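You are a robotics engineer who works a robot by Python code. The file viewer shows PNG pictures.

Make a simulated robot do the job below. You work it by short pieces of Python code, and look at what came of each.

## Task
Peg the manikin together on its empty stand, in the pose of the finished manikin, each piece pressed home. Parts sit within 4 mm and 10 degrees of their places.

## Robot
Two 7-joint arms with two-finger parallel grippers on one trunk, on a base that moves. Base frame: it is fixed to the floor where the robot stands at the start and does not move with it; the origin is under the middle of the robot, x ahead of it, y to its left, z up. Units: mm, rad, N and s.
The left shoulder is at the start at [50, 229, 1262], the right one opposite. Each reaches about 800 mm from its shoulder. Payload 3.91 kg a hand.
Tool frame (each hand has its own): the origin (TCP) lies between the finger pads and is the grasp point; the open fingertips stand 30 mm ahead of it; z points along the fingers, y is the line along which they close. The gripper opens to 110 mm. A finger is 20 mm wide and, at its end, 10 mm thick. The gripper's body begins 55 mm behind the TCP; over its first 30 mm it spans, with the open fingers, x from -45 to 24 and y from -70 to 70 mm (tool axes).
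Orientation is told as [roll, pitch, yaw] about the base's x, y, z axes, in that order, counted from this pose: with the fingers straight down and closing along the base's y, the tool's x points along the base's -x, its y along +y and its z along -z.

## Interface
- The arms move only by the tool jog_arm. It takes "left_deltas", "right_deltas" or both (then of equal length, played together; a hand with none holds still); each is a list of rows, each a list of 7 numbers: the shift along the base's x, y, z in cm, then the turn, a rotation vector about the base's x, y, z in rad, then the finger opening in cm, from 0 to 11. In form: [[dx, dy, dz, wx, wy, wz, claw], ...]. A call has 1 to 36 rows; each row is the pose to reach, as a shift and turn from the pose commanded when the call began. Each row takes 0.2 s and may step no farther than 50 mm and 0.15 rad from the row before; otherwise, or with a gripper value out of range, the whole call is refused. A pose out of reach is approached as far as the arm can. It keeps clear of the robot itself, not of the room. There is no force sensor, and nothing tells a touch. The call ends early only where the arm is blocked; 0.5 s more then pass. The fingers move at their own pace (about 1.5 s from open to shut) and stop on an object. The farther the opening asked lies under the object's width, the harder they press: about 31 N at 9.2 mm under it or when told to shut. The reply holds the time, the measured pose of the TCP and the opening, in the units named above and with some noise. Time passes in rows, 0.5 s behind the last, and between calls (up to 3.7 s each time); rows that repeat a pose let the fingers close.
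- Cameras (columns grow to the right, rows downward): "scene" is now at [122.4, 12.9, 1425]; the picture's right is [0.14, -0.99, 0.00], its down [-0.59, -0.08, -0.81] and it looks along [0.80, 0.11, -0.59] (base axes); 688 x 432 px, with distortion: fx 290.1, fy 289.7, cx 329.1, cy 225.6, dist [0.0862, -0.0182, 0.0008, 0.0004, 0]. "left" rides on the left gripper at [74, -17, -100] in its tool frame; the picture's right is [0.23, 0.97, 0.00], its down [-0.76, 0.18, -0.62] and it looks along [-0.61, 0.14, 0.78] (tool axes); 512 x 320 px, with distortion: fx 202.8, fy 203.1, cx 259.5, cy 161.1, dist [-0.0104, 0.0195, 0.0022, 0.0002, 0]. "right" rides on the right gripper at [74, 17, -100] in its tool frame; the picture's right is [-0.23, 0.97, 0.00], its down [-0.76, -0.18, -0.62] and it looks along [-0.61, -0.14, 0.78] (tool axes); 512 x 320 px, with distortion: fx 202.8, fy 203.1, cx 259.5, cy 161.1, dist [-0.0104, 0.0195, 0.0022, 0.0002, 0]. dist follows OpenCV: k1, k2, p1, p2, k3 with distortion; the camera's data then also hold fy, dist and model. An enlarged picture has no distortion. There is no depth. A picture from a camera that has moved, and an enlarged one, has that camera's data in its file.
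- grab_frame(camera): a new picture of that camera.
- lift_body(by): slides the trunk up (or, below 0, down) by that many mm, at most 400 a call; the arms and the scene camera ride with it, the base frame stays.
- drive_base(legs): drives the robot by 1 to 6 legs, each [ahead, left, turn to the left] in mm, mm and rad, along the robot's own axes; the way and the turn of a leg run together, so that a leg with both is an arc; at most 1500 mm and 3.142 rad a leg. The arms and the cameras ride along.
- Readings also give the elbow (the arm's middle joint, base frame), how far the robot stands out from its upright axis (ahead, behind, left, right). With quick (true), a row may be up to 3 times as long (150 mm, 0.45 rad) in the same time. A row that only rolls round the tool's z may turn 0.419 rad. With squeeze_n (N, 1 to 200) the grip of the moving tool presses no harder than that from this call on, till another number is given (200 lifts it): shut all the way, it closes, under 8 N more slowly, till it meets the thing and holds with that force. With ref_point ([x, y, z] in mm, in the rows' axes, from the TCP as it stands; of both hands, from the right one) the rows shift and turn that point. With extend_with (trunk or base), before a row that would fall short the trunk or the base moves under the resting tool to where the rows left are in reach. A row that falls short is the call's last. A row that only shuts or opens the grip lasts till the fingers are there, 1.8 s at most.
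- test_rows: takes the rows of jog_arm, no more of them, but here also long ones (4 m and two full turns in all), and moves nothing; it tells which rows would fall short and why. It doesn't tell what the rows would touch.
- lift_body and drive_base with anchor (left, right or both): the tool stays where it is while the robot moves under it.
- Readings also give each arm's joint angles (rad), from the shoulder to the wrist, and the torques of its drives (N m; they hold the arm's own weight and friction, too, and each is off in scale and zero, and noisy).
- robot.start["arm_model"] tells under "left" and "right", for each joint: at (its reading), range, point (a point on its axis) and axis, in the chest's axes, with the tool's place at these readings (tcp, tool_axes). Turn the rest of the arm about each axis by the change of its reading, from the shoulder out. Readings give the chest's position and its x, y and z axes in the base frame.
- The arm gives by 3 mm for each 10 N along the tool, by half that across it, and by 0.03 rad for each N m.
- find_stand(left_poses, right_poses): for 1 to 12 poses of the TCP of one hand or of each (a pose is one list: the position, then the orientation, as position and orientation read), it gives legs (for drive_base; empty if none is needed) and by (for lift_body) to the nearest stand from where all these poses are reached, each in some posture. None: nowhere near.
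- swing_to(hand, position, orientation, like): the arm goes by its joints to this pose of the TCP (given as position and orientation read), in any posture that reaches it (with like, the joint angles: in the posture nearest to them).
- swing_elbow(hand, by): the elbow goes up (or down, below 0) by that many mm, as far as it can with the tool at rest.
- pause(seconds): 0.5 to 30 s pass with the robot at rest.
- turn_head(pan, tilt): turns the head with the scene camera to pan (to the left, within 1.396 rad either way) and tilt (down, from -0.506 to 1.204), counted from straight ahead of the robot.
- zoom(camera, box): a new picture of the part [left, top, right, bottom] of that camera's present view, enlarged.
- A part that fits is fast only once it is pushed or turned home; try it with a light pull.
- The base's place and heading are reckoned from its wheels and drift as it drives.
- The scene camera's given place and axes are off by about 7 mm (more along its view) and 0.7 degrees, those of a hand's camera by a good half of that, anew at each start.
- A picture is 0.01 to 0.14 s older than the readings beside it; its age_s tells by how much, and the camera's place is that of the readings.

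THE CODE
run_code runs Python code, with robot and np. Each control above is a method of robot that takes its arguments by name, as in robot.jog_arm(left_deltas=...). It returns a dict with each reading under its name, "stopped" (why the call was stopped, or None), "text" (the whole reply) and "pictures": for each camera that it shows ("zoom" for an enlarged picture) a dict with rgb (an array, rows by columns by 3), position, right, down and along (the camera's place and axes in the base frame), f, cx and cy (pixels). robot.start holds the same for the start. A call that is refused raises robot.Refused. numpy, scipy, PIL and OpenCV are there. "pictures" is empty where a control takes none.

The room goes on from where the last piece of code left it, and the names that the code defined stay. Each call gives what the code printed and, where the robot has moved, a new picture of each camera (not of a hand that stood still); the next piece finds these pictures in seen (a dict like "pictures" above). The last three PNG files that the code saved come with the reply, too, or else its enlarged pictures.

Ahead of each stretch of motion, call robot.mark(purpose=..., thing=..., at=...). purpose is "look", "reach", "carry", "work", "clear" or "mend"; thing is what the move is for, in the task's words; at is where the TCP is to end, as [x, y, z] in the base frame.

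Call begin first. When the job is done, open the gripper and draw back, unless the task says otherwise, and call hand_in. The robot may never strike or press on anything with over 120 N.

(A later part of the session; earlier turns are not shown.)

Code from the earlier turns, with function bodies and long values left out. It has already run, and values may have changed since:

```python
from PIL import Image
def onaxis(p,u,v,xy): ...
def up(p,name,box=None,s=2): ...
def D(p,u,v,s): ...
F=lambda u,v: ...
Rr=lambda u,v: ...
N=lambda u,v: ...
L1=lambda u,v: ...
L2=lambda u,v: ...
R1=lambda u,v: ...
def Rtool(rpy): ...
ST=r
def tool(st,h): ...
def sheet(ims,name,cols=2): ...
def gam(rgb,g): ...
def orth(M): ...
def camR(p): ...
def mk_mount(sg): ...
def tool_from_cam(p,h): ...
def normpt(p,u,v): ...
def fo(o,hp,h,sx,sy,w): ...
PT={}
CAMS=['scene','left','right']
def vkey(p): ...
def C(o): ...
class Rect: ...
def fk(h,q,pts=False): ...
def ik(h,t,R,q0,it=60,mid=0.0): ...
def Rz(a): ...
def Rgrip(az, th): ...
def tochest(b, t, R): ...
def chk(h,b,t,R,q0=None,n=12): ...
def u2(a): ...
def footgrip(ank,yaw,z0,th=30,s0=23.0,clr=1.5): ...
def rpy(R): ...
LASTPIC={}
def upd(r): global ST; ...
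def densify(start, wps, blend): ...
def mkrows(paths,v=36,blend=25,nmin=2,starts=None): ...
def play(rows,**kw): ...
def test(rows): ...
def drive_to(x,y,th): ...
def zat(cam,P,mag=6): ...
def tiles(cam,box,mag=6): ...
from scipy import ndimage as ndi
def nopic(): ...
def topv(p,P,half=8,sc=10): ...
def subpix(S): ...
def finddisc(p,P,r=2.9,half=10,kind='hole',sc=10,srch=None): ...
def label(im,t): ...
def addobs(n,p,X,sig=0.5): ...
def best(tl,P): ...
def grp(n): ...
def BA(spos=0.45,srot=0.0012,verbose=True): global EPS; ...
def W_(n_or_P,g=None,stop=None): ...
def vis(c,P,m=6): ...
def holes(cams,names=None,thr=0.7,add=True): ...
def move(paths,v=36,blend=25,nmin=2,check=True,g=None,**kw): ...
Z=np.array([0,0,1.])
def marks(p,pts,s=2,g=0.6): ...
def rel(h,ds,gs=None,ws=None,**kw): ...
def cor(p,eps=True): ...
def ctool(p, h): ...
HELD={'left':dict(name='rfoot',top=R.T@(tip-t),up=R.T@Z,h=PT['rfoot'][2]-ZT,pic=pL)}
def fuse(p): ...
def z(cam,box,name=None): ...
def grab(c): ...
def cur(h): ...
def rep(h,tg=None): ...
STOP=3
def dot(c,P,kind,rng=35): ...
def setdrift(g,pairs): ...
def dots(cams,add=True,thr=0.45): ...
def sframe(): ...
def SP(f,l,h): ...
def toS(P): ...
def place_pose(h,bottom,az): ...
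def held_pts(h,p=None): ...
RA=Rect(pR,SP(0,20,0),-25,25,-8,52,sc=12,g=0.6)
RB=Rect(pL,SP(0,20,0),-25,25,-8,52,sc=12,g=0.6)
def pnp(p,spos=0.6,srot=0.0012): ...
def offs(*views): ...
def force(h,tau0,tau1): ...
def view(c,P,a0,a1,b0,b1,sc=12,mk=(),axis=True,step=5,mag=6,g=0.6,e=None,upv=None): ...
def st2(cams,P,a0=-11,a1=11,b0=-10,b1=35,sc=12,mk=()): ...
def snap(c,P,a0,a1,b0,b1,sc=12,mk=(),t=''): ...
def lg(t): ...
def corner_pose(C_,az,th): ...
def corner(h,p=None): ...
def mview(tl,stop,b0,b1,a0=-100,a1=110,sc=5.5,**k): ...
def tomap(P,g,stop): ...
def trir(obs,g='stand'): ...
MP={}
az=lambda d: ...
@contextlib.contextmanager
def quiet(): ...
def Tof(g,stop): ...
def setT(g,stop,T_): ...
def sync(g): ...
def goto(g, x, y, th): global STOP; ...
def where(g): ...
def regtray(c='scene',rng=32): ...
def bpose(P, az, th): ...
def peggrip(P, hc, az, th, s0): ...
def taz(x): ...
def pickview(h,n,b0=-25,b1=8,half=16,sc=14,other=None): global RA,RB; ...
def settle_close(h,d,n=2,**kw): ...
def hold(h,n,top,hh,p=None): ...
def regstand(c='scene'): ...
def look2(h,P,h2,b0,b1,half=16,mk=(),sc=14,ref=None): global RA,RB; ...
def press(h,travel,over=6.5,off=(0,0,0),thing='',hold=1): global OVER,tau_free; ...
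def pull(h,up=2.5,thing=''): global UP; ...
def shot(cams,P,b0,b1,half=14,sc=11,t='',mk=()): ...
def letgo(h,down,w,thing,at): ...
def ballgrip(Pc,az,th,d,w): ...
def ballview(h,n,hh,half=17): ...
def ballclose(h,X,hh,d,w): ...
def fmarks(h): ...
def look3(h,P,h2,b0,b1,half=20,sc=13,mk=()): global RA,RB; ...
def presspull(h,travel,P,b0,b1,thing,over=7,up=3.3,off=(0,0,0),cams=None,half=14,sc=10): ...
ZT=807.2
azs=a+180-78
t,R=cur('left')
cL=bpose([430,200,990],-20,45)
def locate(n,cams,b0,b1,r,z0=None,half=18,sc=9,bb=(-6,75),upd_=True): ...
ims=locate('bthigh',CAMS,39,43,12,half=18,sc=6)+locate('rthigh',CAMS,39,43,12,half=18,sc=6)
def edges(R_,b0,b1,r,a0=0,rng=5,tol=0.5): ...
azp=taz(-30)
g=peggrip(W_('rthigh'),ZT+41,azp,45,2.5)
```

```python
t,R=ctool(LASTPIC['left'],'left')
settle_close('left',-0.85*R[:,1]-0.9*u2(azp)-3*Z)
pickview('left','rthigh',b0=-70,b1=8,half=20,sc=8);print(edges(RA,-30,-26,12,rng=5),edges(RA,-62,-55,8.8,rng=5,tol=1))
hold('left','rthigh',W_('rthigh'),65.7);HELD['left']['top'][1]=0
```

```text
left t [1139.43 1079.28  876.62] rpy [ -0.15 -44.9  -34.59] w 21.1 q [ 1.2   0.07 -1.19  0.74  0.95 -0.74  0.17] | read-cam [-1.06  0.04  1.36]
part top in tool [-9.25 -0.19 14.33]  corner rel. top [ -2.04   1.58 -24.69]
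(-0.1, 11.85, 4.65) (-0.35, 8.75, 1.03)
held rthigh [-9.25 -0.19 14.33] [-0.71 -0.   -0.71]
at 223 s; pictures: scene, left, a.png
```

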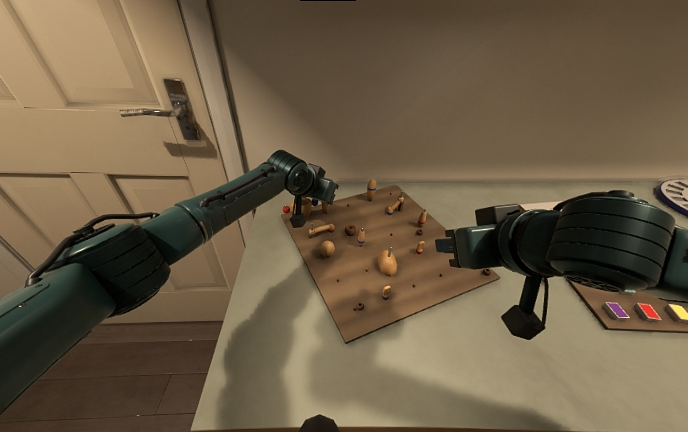

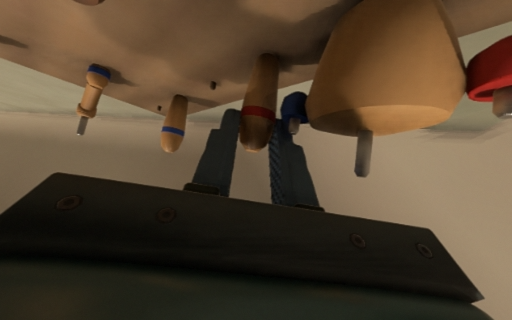

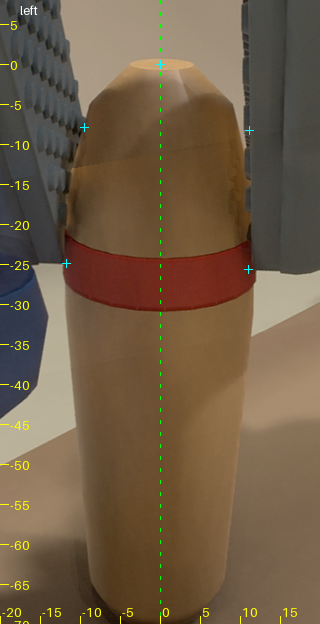

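```python
t,R=cur('left');tr,Rr_=cur('right')
azp=taz(10);g=peggrip(W_('bthigh'),ZT+38,azp,45,3.5)
robot.mark(purpose='reach',thing='blue thigh; the red thigh is lifted away',at=g[0].tolist())
r=move({'left':[(t+22*Z,R),(t+100*Z,R),bpose([430,200,1000],-20,45)],
        'right':[(g[0]+75*Z-110*u2(azp),g[1]),(g[0]+45*Z-25*u2(azp),g[1]),(g[0]+3*Z-2*u2(azp),g[1])]},v=30,blend=30)
pickview('right','bthigh',b0=-45,b1=8,half=24,sc=10);print(edges(RA,-28,-24,12,rng=5))
```

```text
left t [ 875.23 1302.68 1000.28] rpy [ -0.2  -45.26 -25.79] w 21.0 q [ 1.08  1.21 -1.07  2.43  0.9  -1.18  0.89] | read-cam [-0.66 -1.15  0.65] | err [-0.27  0.41  0.28] [-0.24 -0.17 -0.31] deg
right t [1174.78  940.33  877.16] rpy [ -0.13 -44.89   5.56] w 33.0 q [ 1.24  0.07 -1.06  0.47  0.85 -0.7   0.21] | read-cam [-0.16  0.15 -1.31] | err [-0.46  2.04  0.67] [-0.1  0.1  0.2] deg
part top in tool [-11.17  -2.13  17.  ]  corner rel. top [ -5.99   1.53 -24.16]
(-0.65, 11.95, 4.6)
at 228 s; pictures: scene, right, left, a.png
```

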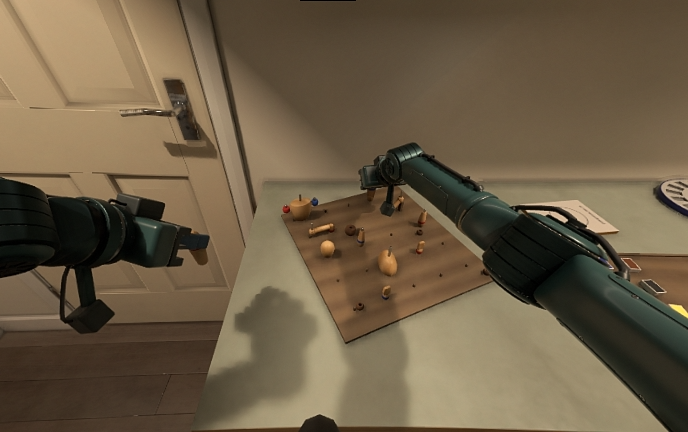

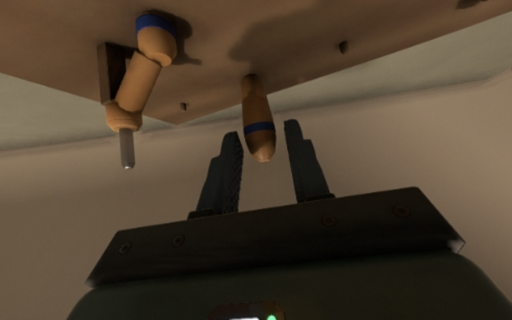

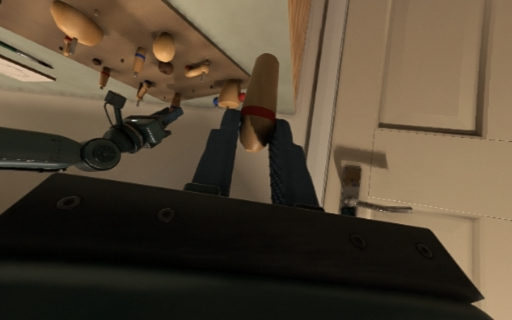

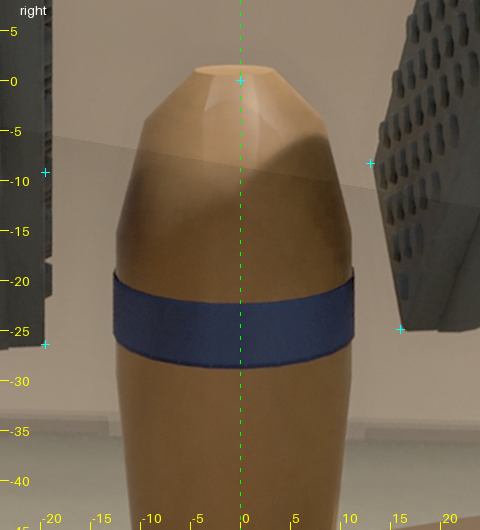

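```python
t,R=ctool(LASTPIC['right'],'right')
settle_close('right',-1.4*R[:,1]+2.2*u2(azp)-3*Z)
pickview('right','bthigh',b0=-70,b1=8,half=20,sc=8);print(edges(RA,-30,-26,12,rng=5),edges(RA,-62,-55,8.8,rng=5,tol=1))
```

```text
right t [1177.37  938.51  873.15] rpy [ -0.16 -44.89   5.48] w 21.5 q [ 1.25  0.05 -1.05  0.41  0.87 -0.68  0.17] | read-cam [ 0.66 -1.41 -1.29]
part top in tool [-12.3   -0.05  12.45]  corner rel. top [ -3.4   -0.33 -28.17]
(0.2, 11.8, 2.38) (0.25, 8.85, 0.72)
at 229 s; pictures: scene, right, a.png
```

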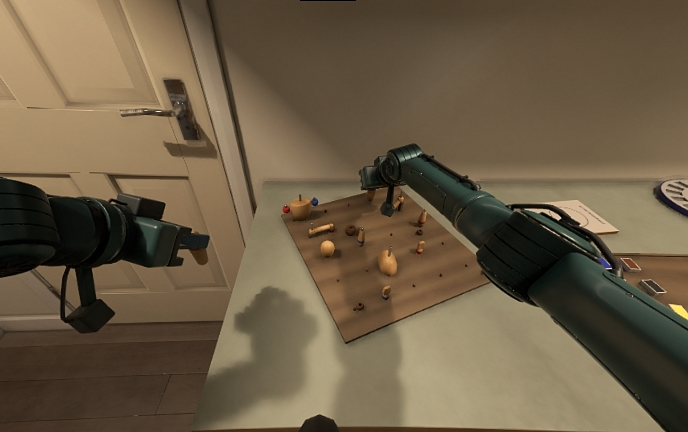

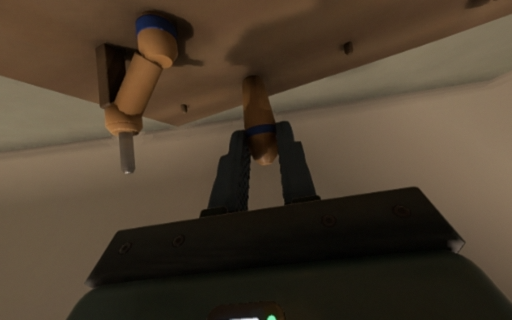

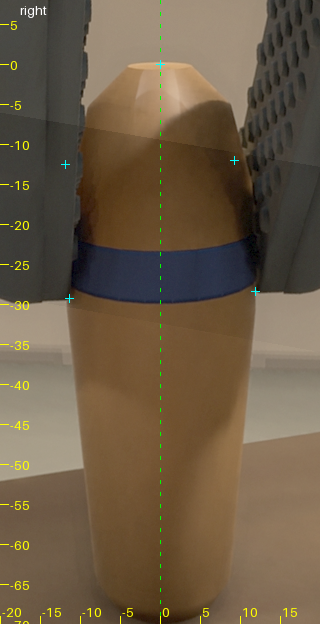

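```python
hold('right','bthigh',W_('bthigh'),65.7);HELD['right']['top'][1]=0
t,R=cur('right')
robot.mark(purpose='carry',thing='thighs to the stand',at=[700,-60,1020])
r=move({'right':[(t+22*Z,R),(t+105*Z-15*u2(azp),R),bpose([430,-190,1020],12,45)]},v=30,blend=30)
goto('stand',325,205,-0.04)
regstand()
o,a=sframe();azs=a+180+57
hv=place_pose('right',SP(0,20,104.6+6),azs)
b=(*ST['robot x, y, heading'],ST['chest position'][2]);Q={h:np.array(ST[h+'_joint angles']) for h in('left','right')}
chk('right',b,*hv);print('model blue elbow',W_(MP['elB'],'stand'),W_(MP['shB'],'stand'));nopic()
```

```text
held bthigh [-12.3   -0.05  12.45] [-0.71 -0.   -0.71]
right t [ 835.    912.7  1020.72] rpy [ -0.14 -44.85   6.35] w 21.5 q [ 1.07  1.05 -0.97  2.43  0.85 -1.46  1.03] | read-cam [-0.6  -0.99  0.16] | err [-2.35 -1.44  0.72] [-0.12  0.14 -0.14] deg
base [263.0, 209.3, -0.173] dt 8.399999999999977
drift [-71.3  -65.14] -5.8707256590603265
dot gap 84.00744300365723 robot in map [315.26 218.93  -0.07]
right err 0.0 0.000 q [ 1.11  0.86 -1.04  1.82  1.27 -1.02  0.07] margin 0.69 sh-wr 406 elbow [ 428. -280. 1058.] wrist [ 669. -111. 1122.]
model blue elbow [ 750.44 -158.89 1124.37] [ 747.58 -184.85 1079.  ]
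at 242 s; pictures: scene, right, left, dummy.png
```

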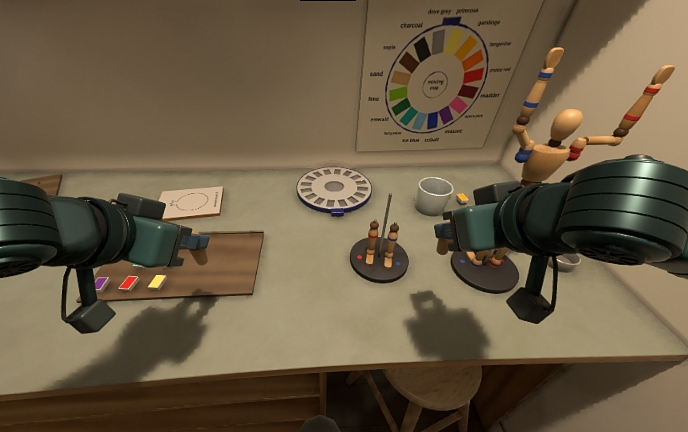

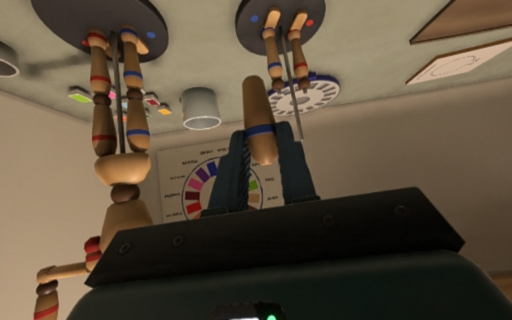

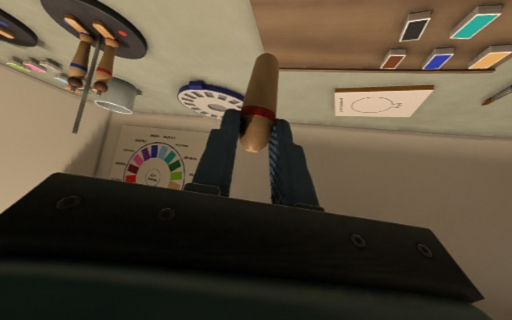

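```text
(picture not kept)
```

```python
robot.mark(purpose='carry',thing='blue thigh onto the blue knee',at=(hv[0]-14.6*Z).tolist())
r=move({'right':[(hv[0]+15*Z-35*u2(azs),hv[1]),(hv[0]-2*u2(azs),hv[1])]},v=28)
look2('right',SP(0,20,104.6),'scene',-12,34,half=18,sc=13)
for R_ in(RA,RB): print('peg',edges(R_,-6,-3,2.8,rng=2,tol=.15),'thigh',edges(R_,11,20,8.9,tol=.7))
```

```text
right t [777.31 -35.09 987.38] rpy [ -0.23 -44.75  35.23] w 21.3 q [ 1.09  0.86 -1.01  1.82  1.26 -1.04  0.07] | read-cam [0.19 0.79 1.23] | err [ 0.7  -0.13 -0.06] [-0.12  0.08 -0.22] deg
held bottom rel. target [-0.99 -1.48  5.9 ] tilt [0.08 0.12]
peg (0.3, 2.9, 3.12) thigh (1.1, 9.05, 1.58)
peg (0.0, 2.9, 2.64) thigh (2.1, 9.3, 2.67)
at 244 s; pictures: scene, right, a.png
```

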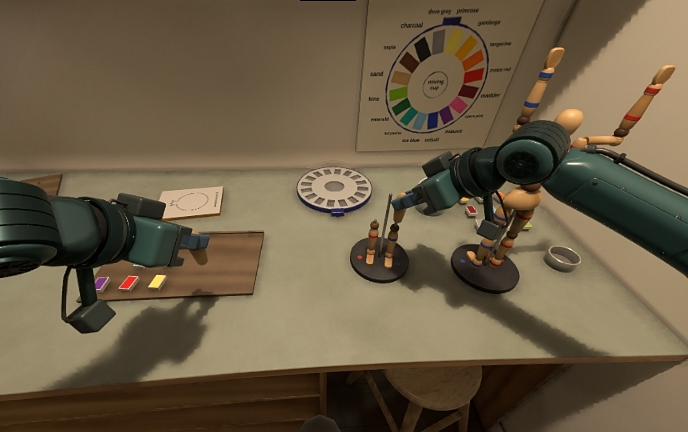

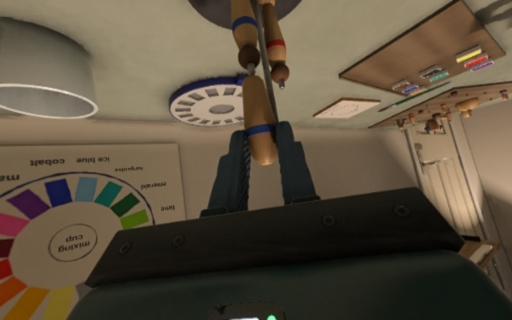

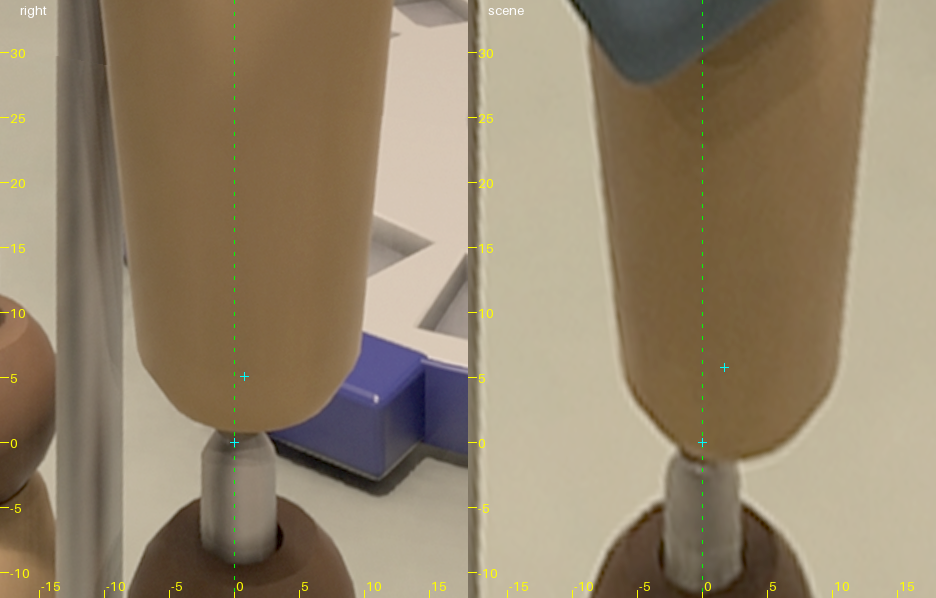

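```python
off=offs((RA,0.85),(RB,2.1));print(off)
d=-off-3*Z
r=rel('right',[-off*.8-1.2*Z,d,d])
look2('right',SP(0,20,104.6),'scene',-12,26,half=16,sc=11)
E=[(edges(R_,-6.5,-4.5,2.8,rng=2,tol=.15),edges(R_,8,16,8.9,tol=.7)) for R_ in(RA,RB)];print(E)
```

```text
[-1.31 -1.69  0.  ]
held bottom rel. target [-0.25 -0.88  2.79] tilt [0.1  0.13]
[((0.15, 2.95, 4.2), (0.9, 9.05, 1.74)), ((-0.1, 2.95, 3.57), (0.85, 9.2, 2.67))]
at 245 s; pictures: scene, right, a.png
```

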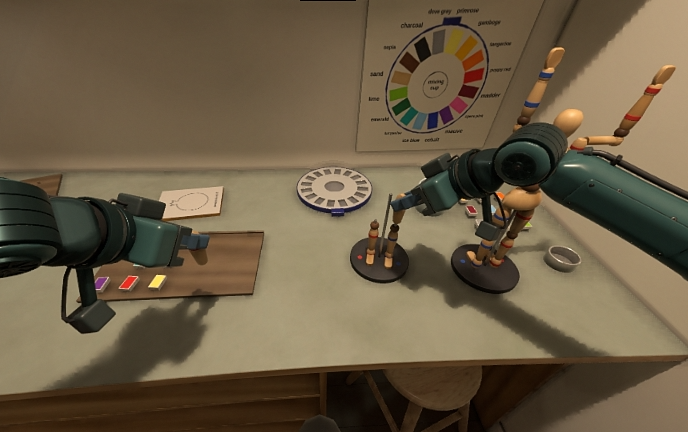

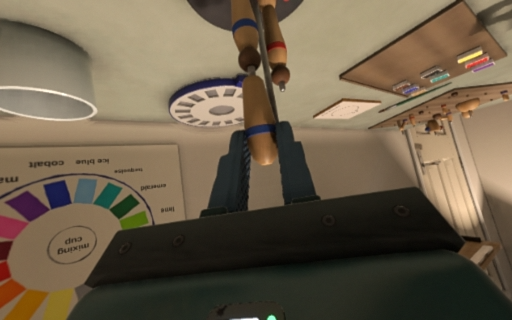

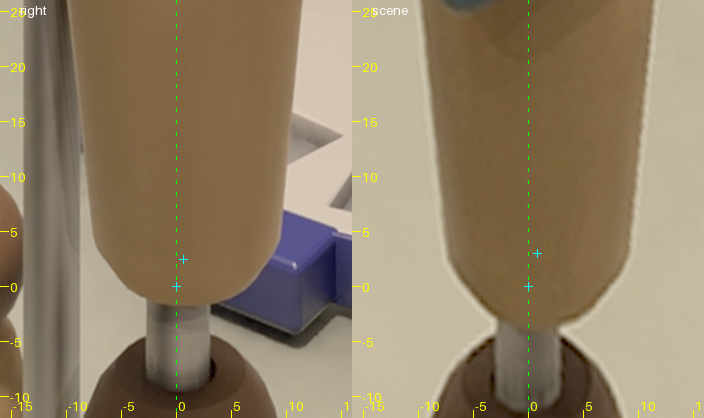

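```python
off=offs((RA,E[0][1][0]-E[0][0][0]),(RB,E[1][1][0]-E[1][0][0]));print(off)
presspull('right',11.4,SP(0,20,0),78,150,'blue thigh',over=7.5,up=3.3,off=off,half=15,sc=8)
```

```text
[-0.2  -0.97  0.  ]
pressed F [ 4.27  1.62 10.7 ]
pressed right held top, bottom in stand frame [  0.8   18.47 162.5 ] [ 0.18 18.02 96.8 ]
pulled F [-1.47 -2.08 -5.21]
pulled right held top, bottom in stand frame [ -0.85  18.2  163.42] [-0.76 18.52 97.72]
at 248 s; pictures: scene, right, a.png
```

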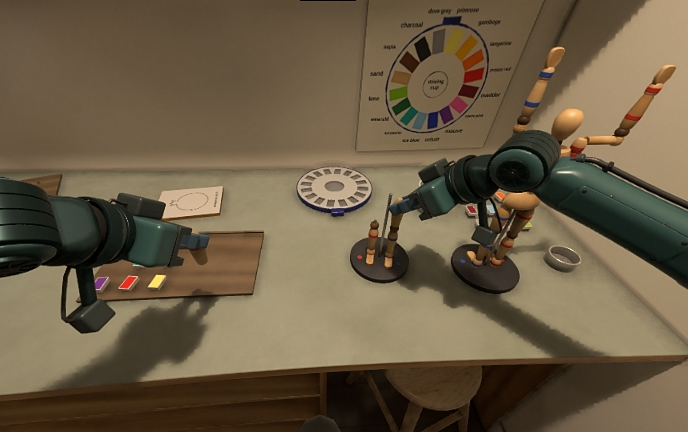

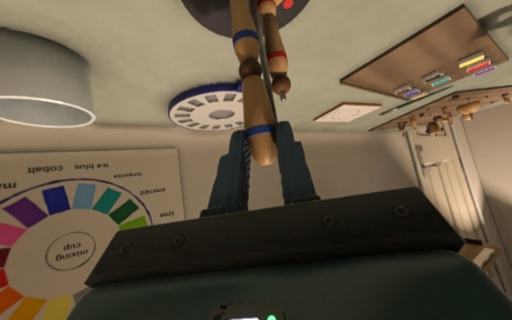

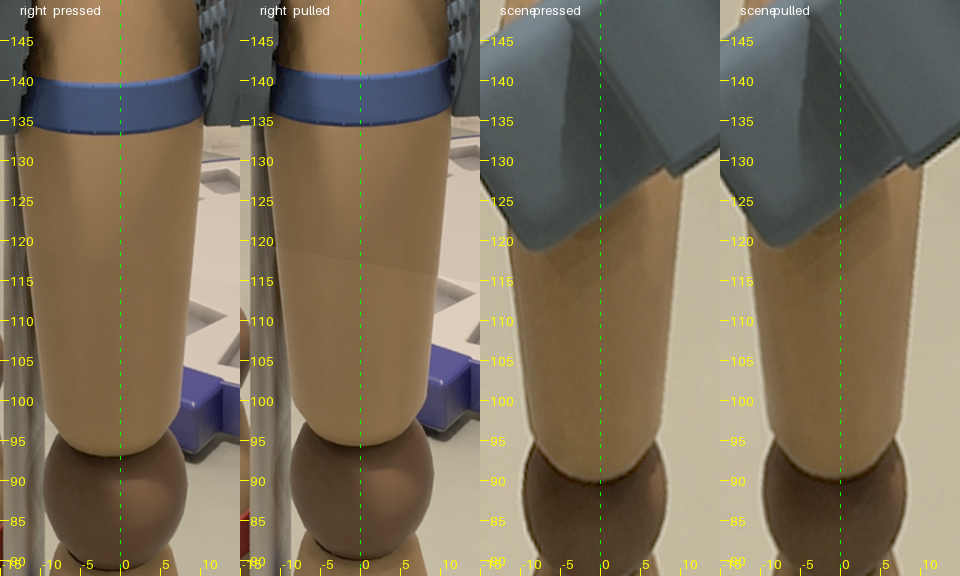

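```python
cR=bpose([410,-200,1010],10,30)
letgo('right',3.3,29,'blue thigh',cR[0])
t,R=cur('right');azr=azs
r=move({'right':[(t+12*Z-30*u2(azr),R),cR]},v=34,blend=20)
azs=a+180-75
hv=place_pose('left',SP(0,-20,104.6+6),azs)
robot.mark(purpose='carry',thing='red thigh onto the red knee',at=(hv[0]-14.6*Z).tolist())
r=move({'left':[(hv[0]+15*Z-35*u2(azs),hv[1]),(hv[0]-2*u2(azs),hv[1])]},v=32)
look2('left',SP(0,-20,104.6),'scene',-12,34,half=18,sc=12)
E=[(edges(R_,-6,-3,2.8,rng=2,tol=.15),edges(R_,11,20,9.0,tol=.7)) for R_ in(RA,RB)];print(E)
```

```text
right t [ 631.35  -58.17 1010.22] rpy [  0.23 -30.25   0.02] w 29.2 q [ 1.15  1.03 -0.98  2.37  1.11 -1.61  1.02] | read-cam [ 0.11  1.14 -0.65] | err [-1.11 -0.08  0.22] [ 0.2  -0.25  0.05] deg
left t [808.64  32.14 991.19] rpy [ -0.05 -44.82 -96.58] w 21.0 q [ 1.3   0.15 -1.13  1.09  1.64 -1.17 -0.72] | read-cam [-0.08 -1.49  0.21] | err [-0.87  0.15  0.28] [ 0.08 -0.08  0.11] deg
held bottom rel. target [-0.5   2.22  6.25] tilt [-0.08 -0.08]
[((0.05, 2.85, 3.17), (0.55, 9.3, 2.36)), ((-0.05, 2.85, 3.04), (-2.15, 9.3, 2.74))]
at 255 s; pictures: scene, right, left, a.png
```

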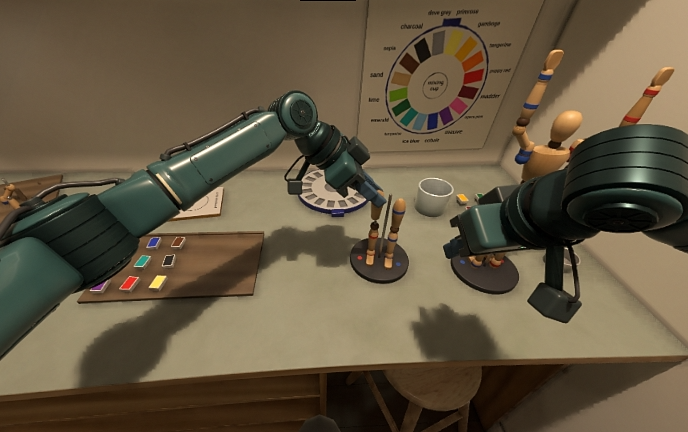

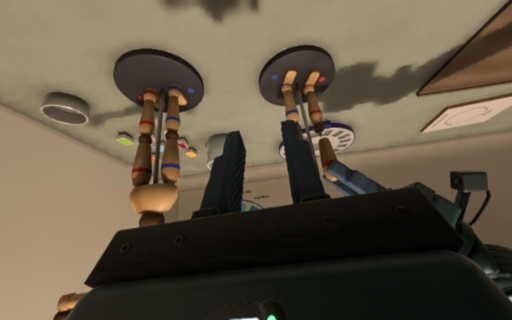

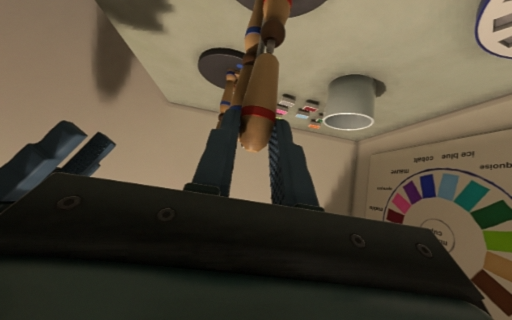

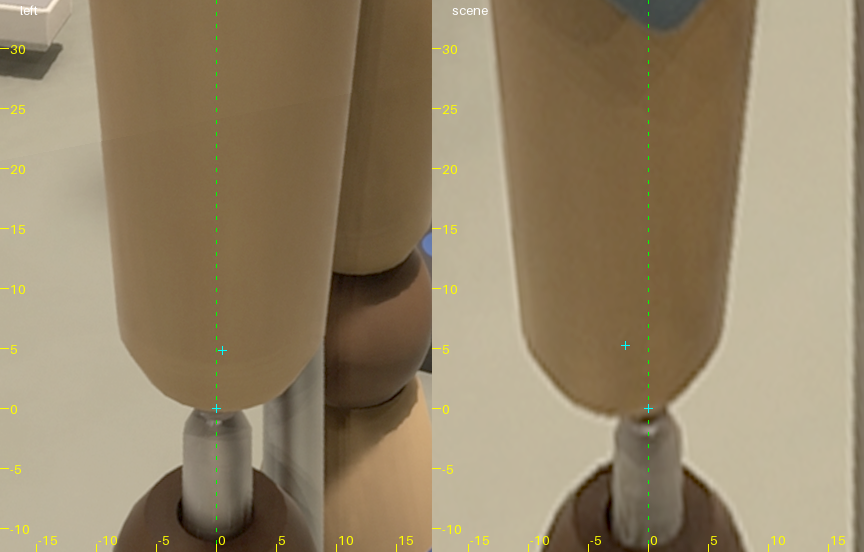

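```python
def eoff(E): return offs((RA,E[0][1][0]-E[0][0][0]),(RB,E[1][1][0]-E[1][0][0]))
off=eoff(E);print(off)
d=-off-3*Z
r=rel('left',[-off*.8-1.2*Z,d,d])
look2('left',SP(0,-20,104.6),'scene',-12,26,half=16,sc=10)
E=[(edges(R_,-6.5,-4.5,2.8,rng=2,tol=.15),edges(R_,8,16,9.1,tol=.7)) for R_ in(RA,RB)];print(E,eoff(E))
```

```text
[-0.47  2.46  0.  ]
held bottom rel. target [ 1.05 -0.85  4.27] tilt [-0.05 -0.1 ]
[((-0.75, 2.9, 5.71), (-0.95, 8.95, 3.13)), ((0.0, 2.9, 3.95), (0.05, 9.0, 2.84))] [ 0.2  -0.13  0.  ]
at 256 s; pictures: scene, a.png
```

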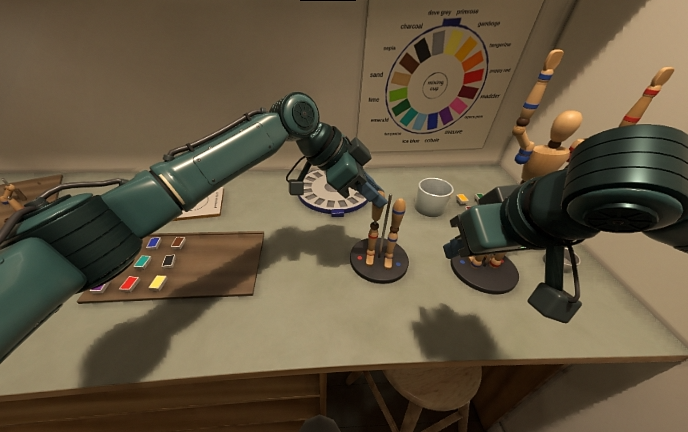

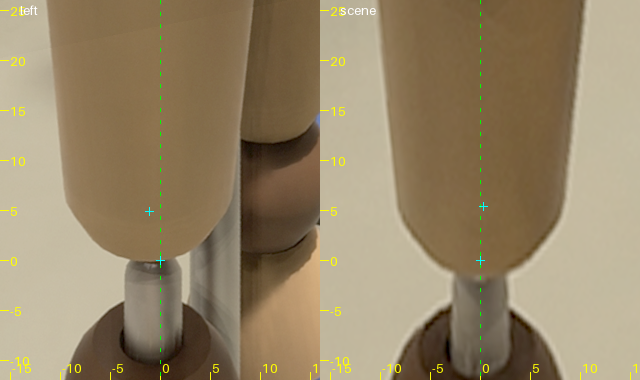

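```python
presspull('left',12.4,SP(0,-20,0),78,150,'red thigh',over=6,up=3.0,off=eoff(E),half=15,sc=8)
```

```text
pressed F [ 0.22 -1.15 11.33]
pressed left held top, bottom in stand frame [  0.17 -18.85 162.59] [ -0.29 -18.35  96.89]
pulled F [-0.69  0.21 -4.16]
pulled left held top, bottom in stand frame [ -0.54 -19.7  162.39] [ -0.43 -19.92  96.69]
at 259 s; pictures: scene, left, a.png
```

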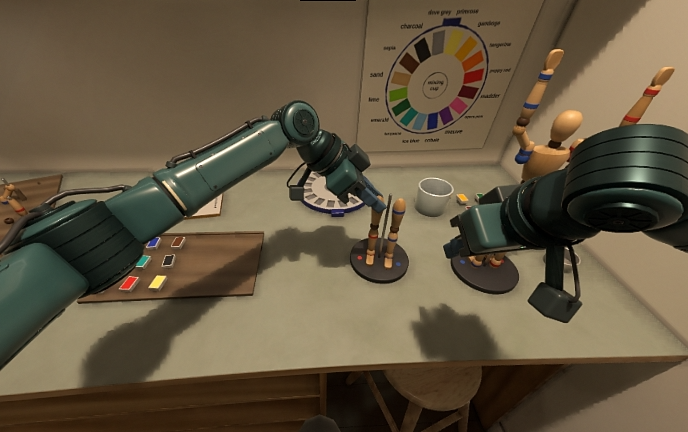

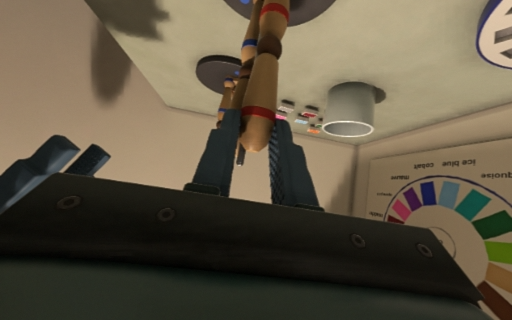

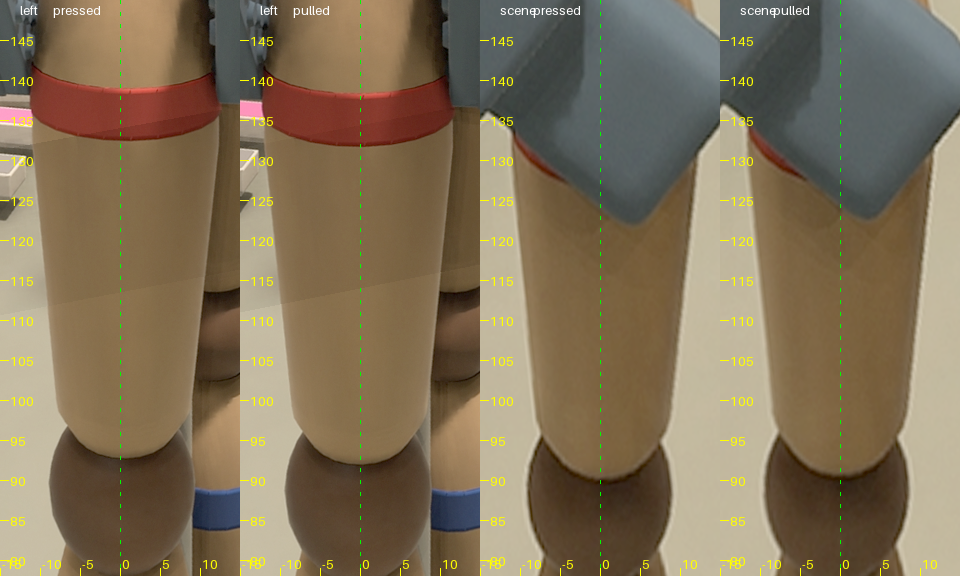

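```python
import inspect
cL=bpose([430,200,1010],-20,40)
letgo('left',3.0,29,'red thigh',cL[0])
t,R=cur('left');print(t,ST['left_width'])
w1=t+12*Z-30*u2(azs)
mid=(w1+np.array([-45,110,15]),Rgrip(azs+25,43))
move({'left':[(w1,R),mid,cL]},v=40)
grab('scene')
o,a=sframe()
V=view('scene',SP(0,0,0),-60,60,-10,200,sc=4,step=20)
V.im.save('a.png')
```

```text
[810.62  29.8  976.97] 29.3
left t [ 721.01  331.93 1009.12] rpy [ -0.1  -40.23 -30.16] w 29.3 q [ 1.18  1.15 -1.09  2.37  1.03 -1.28  0.85] | read-cam [-1.41 -0.45 -1.05] | err [-0.   -0.57 -0.88] [-0.18 -0.16 -0.32] deg
at 263 s; pictures: scene, left, a.png
```

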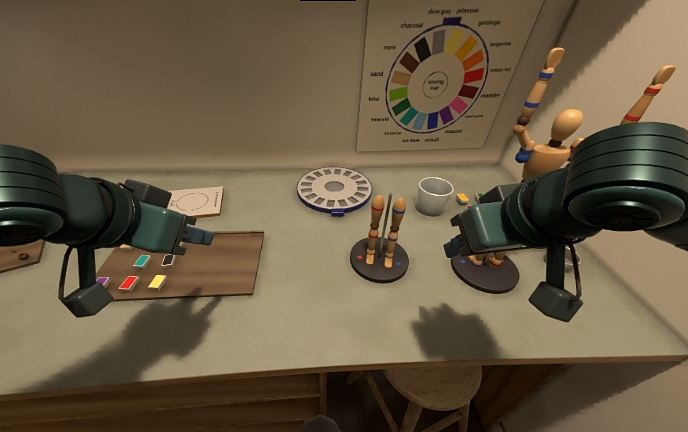

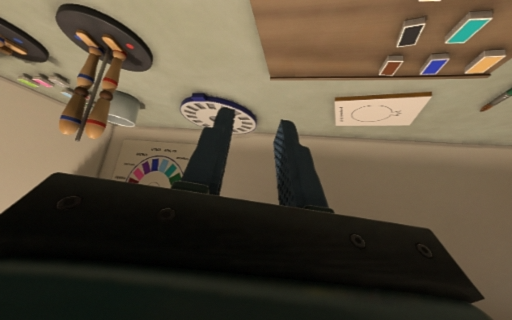

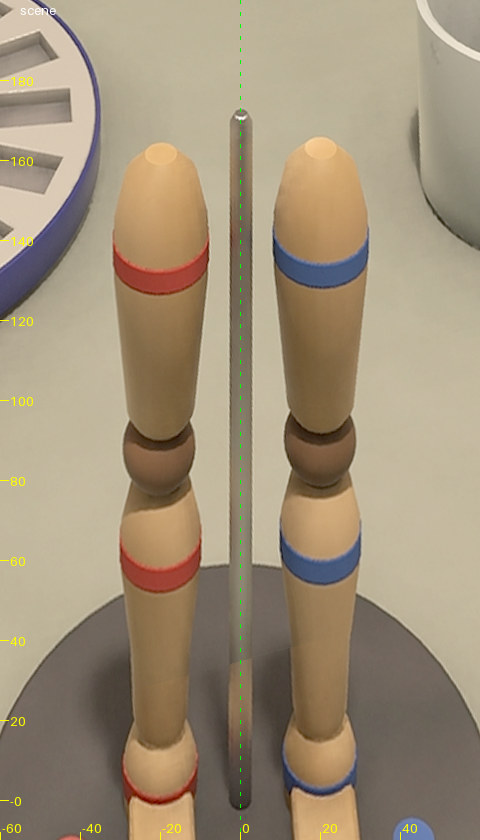

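```python
grab('right');grab('scene')
M0=W_([837.3,-160.9,811],'stand');print(M0)
ims=[]
for c in('right','scene'):
    try:
        V=view(c,M0,-60,60,120,330,sc=4,step=20);ims.append(V.im)
    except Exception as e: print(c,e)
sheet(ims,'a.png')
Image.fromarray(gam(LASTPIC['right']['rgb'],.7)).resize((1024,640)).save('b.png')
```

```text
[ 743.46 -221.94  811.  ]
at 263 s; pictures: a.png, b.png
```

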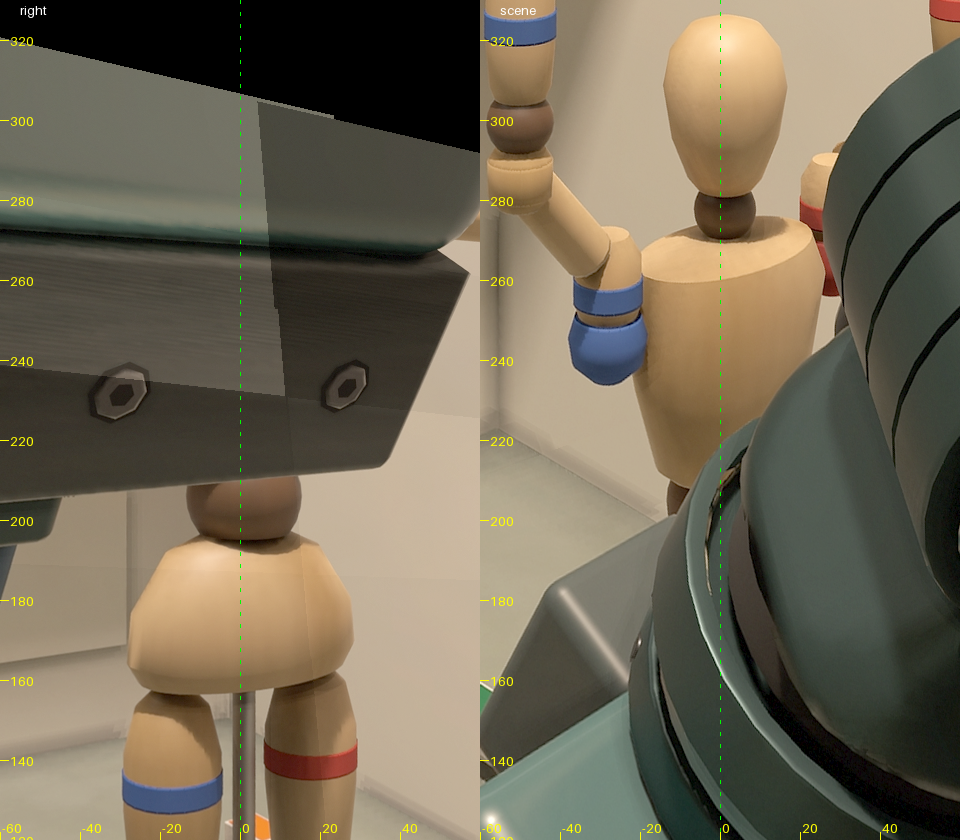

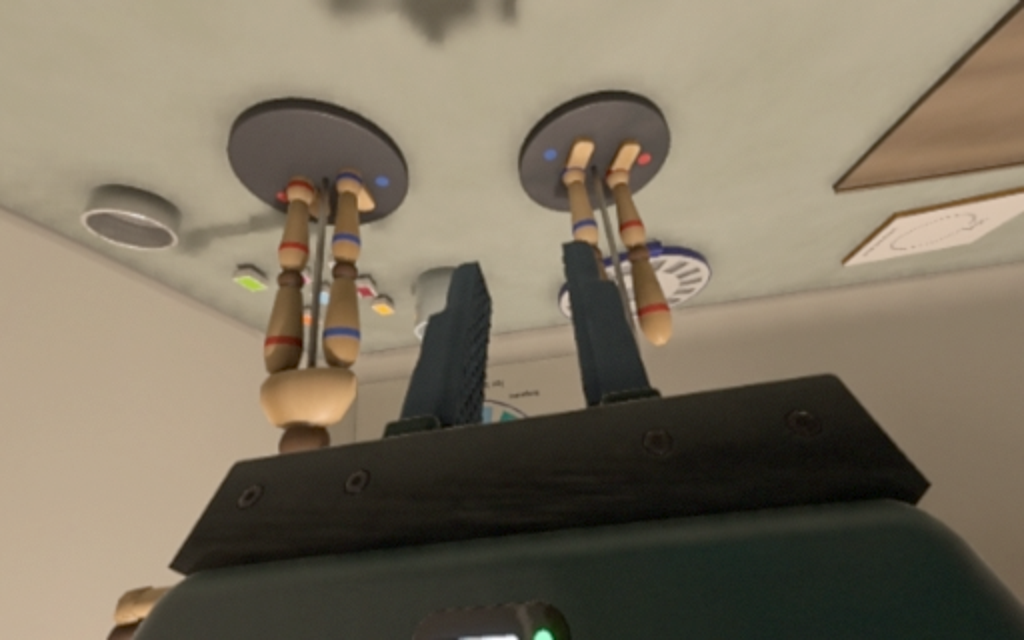

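```python
Q={h:np.array(ST[h+'_joint angles']) for h in('left','right')}
for y in(1080,1160):
    b=(405,y,-0.022,ST['chest position'][2]);print('y',y)
    for az_ in(-50,-25,0,25):
        t,R=peggrip(PT['pelvis'],ZT+33,az_,45,6);print(az_,end=' ');chk('right',b,t,R)
    for az_,th in((-30,30),(-15,30),(-45,30)):
        t,R=ballgrip(PT['waist']-9*Z,az_,th,8,8);print(az_,th,end=' ');chk('left',b,t,R)
```

```text
y 1080
-50 right err 0.0 0.000 q [ 1.18  0.06 -1.52  1.37  0.51 -1.94  2.05] margin 0.07 sh-wr 497 elbow [ 738.  845. 1026.] wrist [ 838. 1127. 1003.]
-25 right err 0.0 0.000 q [ 1.04  0.25 -1.41  1.68  0.28 -1.77  1.67] margin 0.24 sh-wr 437 elbow [714. 786. 991.] wrist [ 798. 1074. 1003.]
0 right err 0.0 0.000 q [ 0.93  0.45 -1.3   1.87  0.27 -1.46  1.28] margin 0.55 sh-wr 395 elbow [682. 727. 975.] wrist [ 783. 1009. 1003.]
25 right err 0.0 0.000 q [ 0.89  0.62 -1.21  1.91  0.5  -1.09  0.8 ] margin 0.61 sh-wr 386 elbow [655. 680. 982.] wrist [ 798.  944. 1003.]
-30 30 left err 0.0 0.000 q [ 1.12  0.19 -1.23  1.08  0.89 -1.07  0.36] margin 0.59 sh-wr 544 elbow [ 740. 1342. 1013.] wrist [ 955. 1132. 1001.]
-15 30 left err 0.0 0.000 q [ 1.12  0.15 -1.27  1.09  0.75 -1.14  0.71] margin 0.55 sh-wr 543 elbow [ 742. 1329. 1014.] wrist [ 944. 1107. 1001.]
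-45 30 left err 0.0 0.000 q [ 1.11  0.2  -1.19  1.02  1.07 -1.04 -0.04] margin 0.60 sh-wr 552 elbow [ 740. 1346. 1014.] wrist [ 971. 1153. 1001.]
y 1160
-50 right err 0.0 0.000 q [ 1.12  0.3  -1.44  1.58  0.43 -1.93  1.97] margin 0.07 sh-wr 457 elbow [ 721.  851. 1013.] wrist [ 838. 1127. 1003.]
-25 right err 0.0 0.000 q [ 0.96  0.49 -1.31  1.84  0.26 -1.71  1.57] margin 0.30 sh-wr 401 elbow [682. 797. 985.] wrist [ 798. 1074. 1003.]
0 right err 0.0 0.000 q [ 0.86  0.68 -1.2   1.97  0.32 -1.34  1.18] margin 0.54 sh-wr 370 elbow [642. 744. 983.] wrist [ 783. 1009. 1003.]
25 right err 0.0 0.000 q [ 0.82  0.84 -1.11  1.95  0.63 -0.95  0.66] margin 0.56 sh-wr 375 elbow [612. 707. 999.] wrist [ 798.  944. 1003.]
-30 30 left err 0.0 0.000 q [ 1.16 -0.05 -1.26  0.83  0.86 -1.03  0.38] margin 0.35 sh-wr 575 elbow [ 745. 1346. 1025.] wrist [ 955. 1132. 1001.]
-15 30 left err 0.0 0.000 q [ 1.17 -0.11 -1.29  0.8   0.72 -1.1   0.72] margin 0.29 sh-wr 577 elbow [ 742. 1328. 1027.] wrist [ 944. 1107. 1001.]
-45 30 left err 0.0 0.000 q [ 1.16 -0.04 -1.21  0.78  1.03 -1.   -0.01] margin 0.36 sh-wr 580 elbow [ 746. 1351. 1026.] wrist [ 971. 1153. 1001.]
at 263 s; pictures: none, as the robot has not moved
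```

```python
robot.mark(purpose='reach',thing='pelvis and waist ball on the tray',at=W_('pelvis').tolist())
goto('tray',405,1100,-0.022)
regtray()
ims=[]
for n in('pelvis','waist'):
    P=W_(n)*[1,1,0]+ZT*Z
    V=view('scene',P,-45,45,-30,70,sc=7,step=10,mk=[W_(n)]);ims.append(V.im)
sheet(ims,'a.png')
```

```text
base [420.0, 1052.6, -0.104] dt 7.600000000000023
drift [ 31.  -91.4] -6.4225130648703415
{'ballL': [0.0, 0.1], 'ballR': [0.1, -0.1], 'ballM': [-0.1, 0.0], 'waist': [-0.0, -0.1]} robot in map [ 379.09 1072.63    0.01]
at 270 s; pictures: scene, right, left, a.png
```

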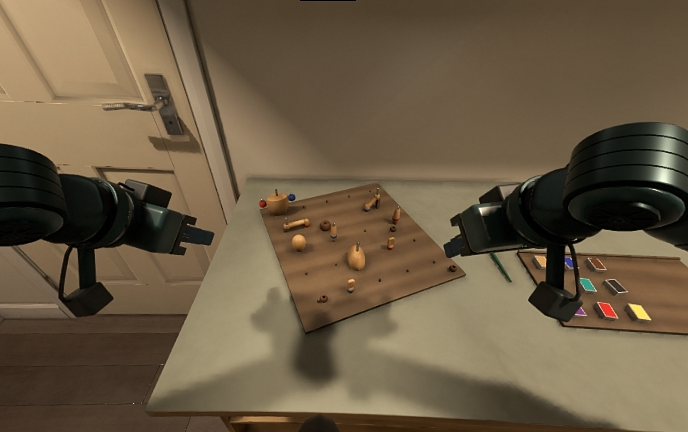

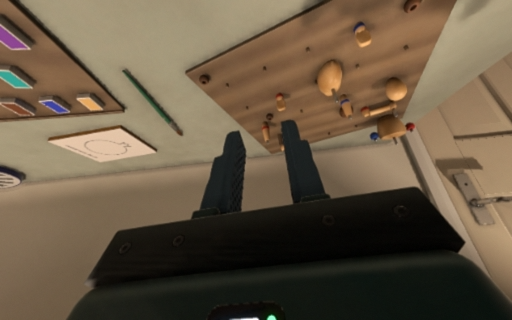

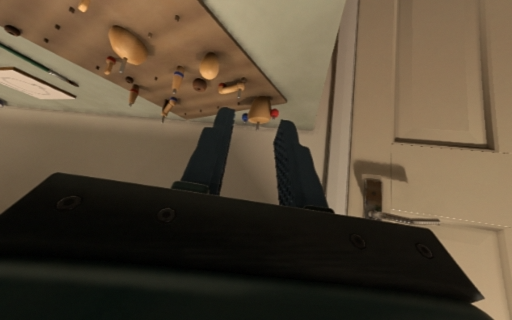

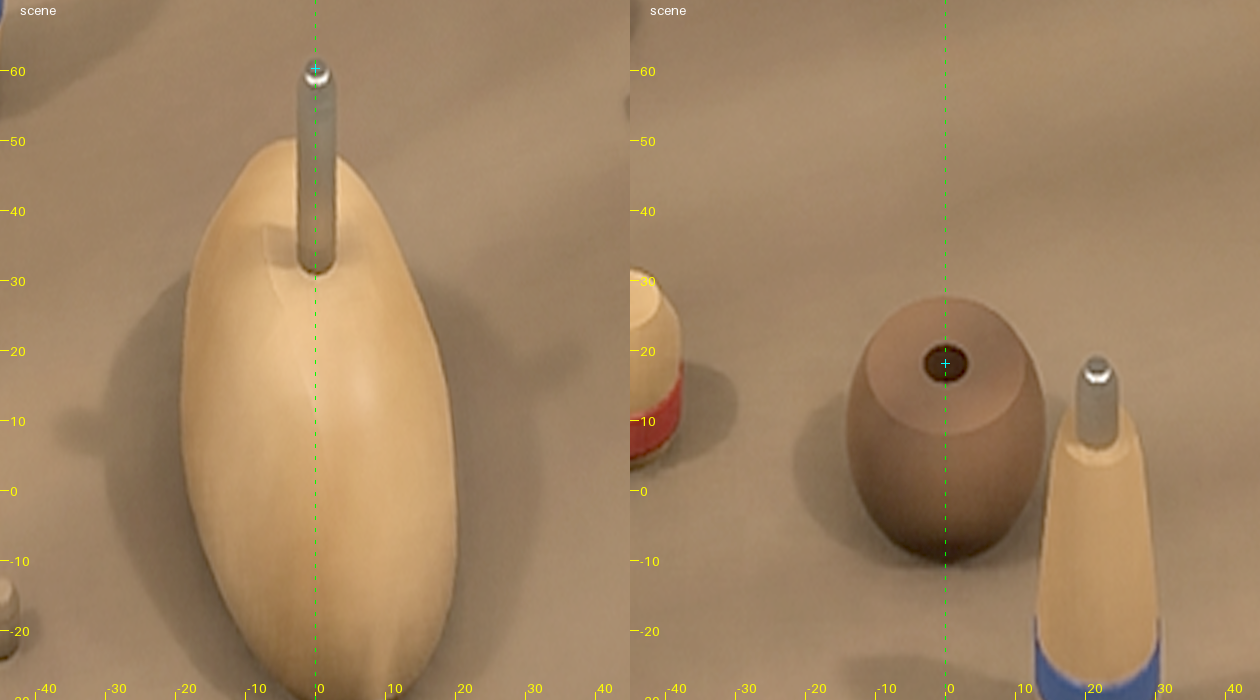

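```python
with quiet(): holes(CAMS)
for c in CAMS: pnp(LASTPIC[c])
P=W_('pelvis')*[1,1,0]+(ZT+7)*Z
ims=[];PV={}
for c in CAMS:
    V=view(c,P,-55,55,-55,55,sc=5,step=10,e=[0,-1,0],upv=[1,0,0],mk=[P,W_('pelvis')]);ims.append(V.im);PV[c]=V
    d=P-cor(LASTPIC[c])['position'];print(c,np.degrees(np.arctan2(d[1],d[0])),np.degrees(np.arctan2(-d[2],np.hypot(*d[:2]))),np.linalg.norm(d))
sheet(ims,'a.png',cols=3)
import dis
print([k for k in dir(PV['scene']) if not k.startswith('__')])
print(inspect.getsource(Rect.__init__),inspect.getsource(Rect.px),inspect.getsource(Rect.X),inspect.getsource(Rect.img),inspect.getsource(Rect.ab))
```

```text
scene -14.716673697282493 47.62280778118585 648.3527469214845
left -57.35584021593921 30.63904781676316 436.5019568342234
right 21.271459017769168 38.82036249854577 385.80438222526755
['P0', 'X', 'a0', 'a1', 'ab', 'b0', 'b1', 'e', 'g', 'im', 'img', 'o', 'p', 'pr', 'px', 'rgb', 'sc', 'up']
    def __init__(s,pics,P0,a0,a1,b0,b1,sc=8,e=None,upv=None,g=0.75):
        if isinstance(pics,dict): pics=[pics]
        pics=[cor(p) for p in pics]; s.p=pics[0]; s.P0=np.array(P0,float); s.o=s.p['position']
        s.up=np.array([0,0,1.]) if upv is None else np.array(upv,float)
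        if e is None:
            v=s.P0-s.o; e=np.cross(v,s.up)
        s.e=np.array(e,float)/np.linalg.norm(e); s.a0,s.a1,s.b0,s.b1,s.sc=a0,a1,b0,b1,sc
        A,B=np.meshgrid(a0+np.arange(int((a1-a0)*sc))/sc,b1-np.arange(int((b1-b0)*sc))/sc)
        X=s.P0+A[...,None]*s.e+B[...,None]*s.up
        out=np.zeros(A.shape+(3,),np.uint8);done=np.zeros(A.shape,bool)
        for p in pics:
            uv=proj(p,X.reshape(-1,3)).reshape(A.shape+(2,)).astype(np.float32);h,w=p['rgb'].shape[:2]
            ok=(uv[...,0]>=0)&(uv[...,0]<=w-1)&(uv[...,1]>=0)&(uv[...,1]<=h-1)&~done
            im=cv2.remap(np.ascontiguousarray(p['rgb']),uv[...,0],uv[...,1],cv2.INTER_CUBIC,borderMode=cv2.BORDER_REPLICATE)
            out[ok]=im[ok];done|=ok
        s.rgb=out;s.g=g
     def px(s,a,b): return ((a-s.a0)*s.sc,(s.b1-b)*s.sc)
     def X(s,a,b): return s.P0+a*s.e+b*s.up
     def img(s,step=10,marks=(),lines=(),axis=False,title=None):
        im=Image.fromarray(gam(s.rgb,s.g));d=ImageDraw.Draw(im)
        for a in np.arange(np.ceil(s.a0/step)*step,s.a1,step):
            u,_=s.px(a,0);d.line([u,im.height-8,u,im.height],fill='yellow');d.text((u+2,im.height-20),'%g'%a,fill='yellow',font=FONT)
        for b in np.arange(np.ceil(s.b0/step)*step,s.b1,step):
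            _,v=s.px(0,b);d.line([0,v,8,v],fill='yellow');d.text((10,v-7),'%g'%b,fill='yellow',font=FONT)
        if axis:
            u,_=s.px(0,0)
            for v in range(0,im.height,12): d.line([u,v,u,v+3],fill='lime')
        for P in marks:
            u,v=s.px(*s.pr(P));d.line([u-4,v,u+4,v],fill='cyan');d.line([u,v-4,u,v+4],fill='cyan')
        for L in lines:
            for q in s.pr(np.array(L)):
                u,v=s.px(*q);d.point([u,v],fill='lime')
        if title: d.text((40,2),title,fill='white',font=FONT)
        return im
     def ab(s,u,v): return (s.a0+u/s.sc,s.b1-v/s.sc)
at 270 s; pictures: a.png
```

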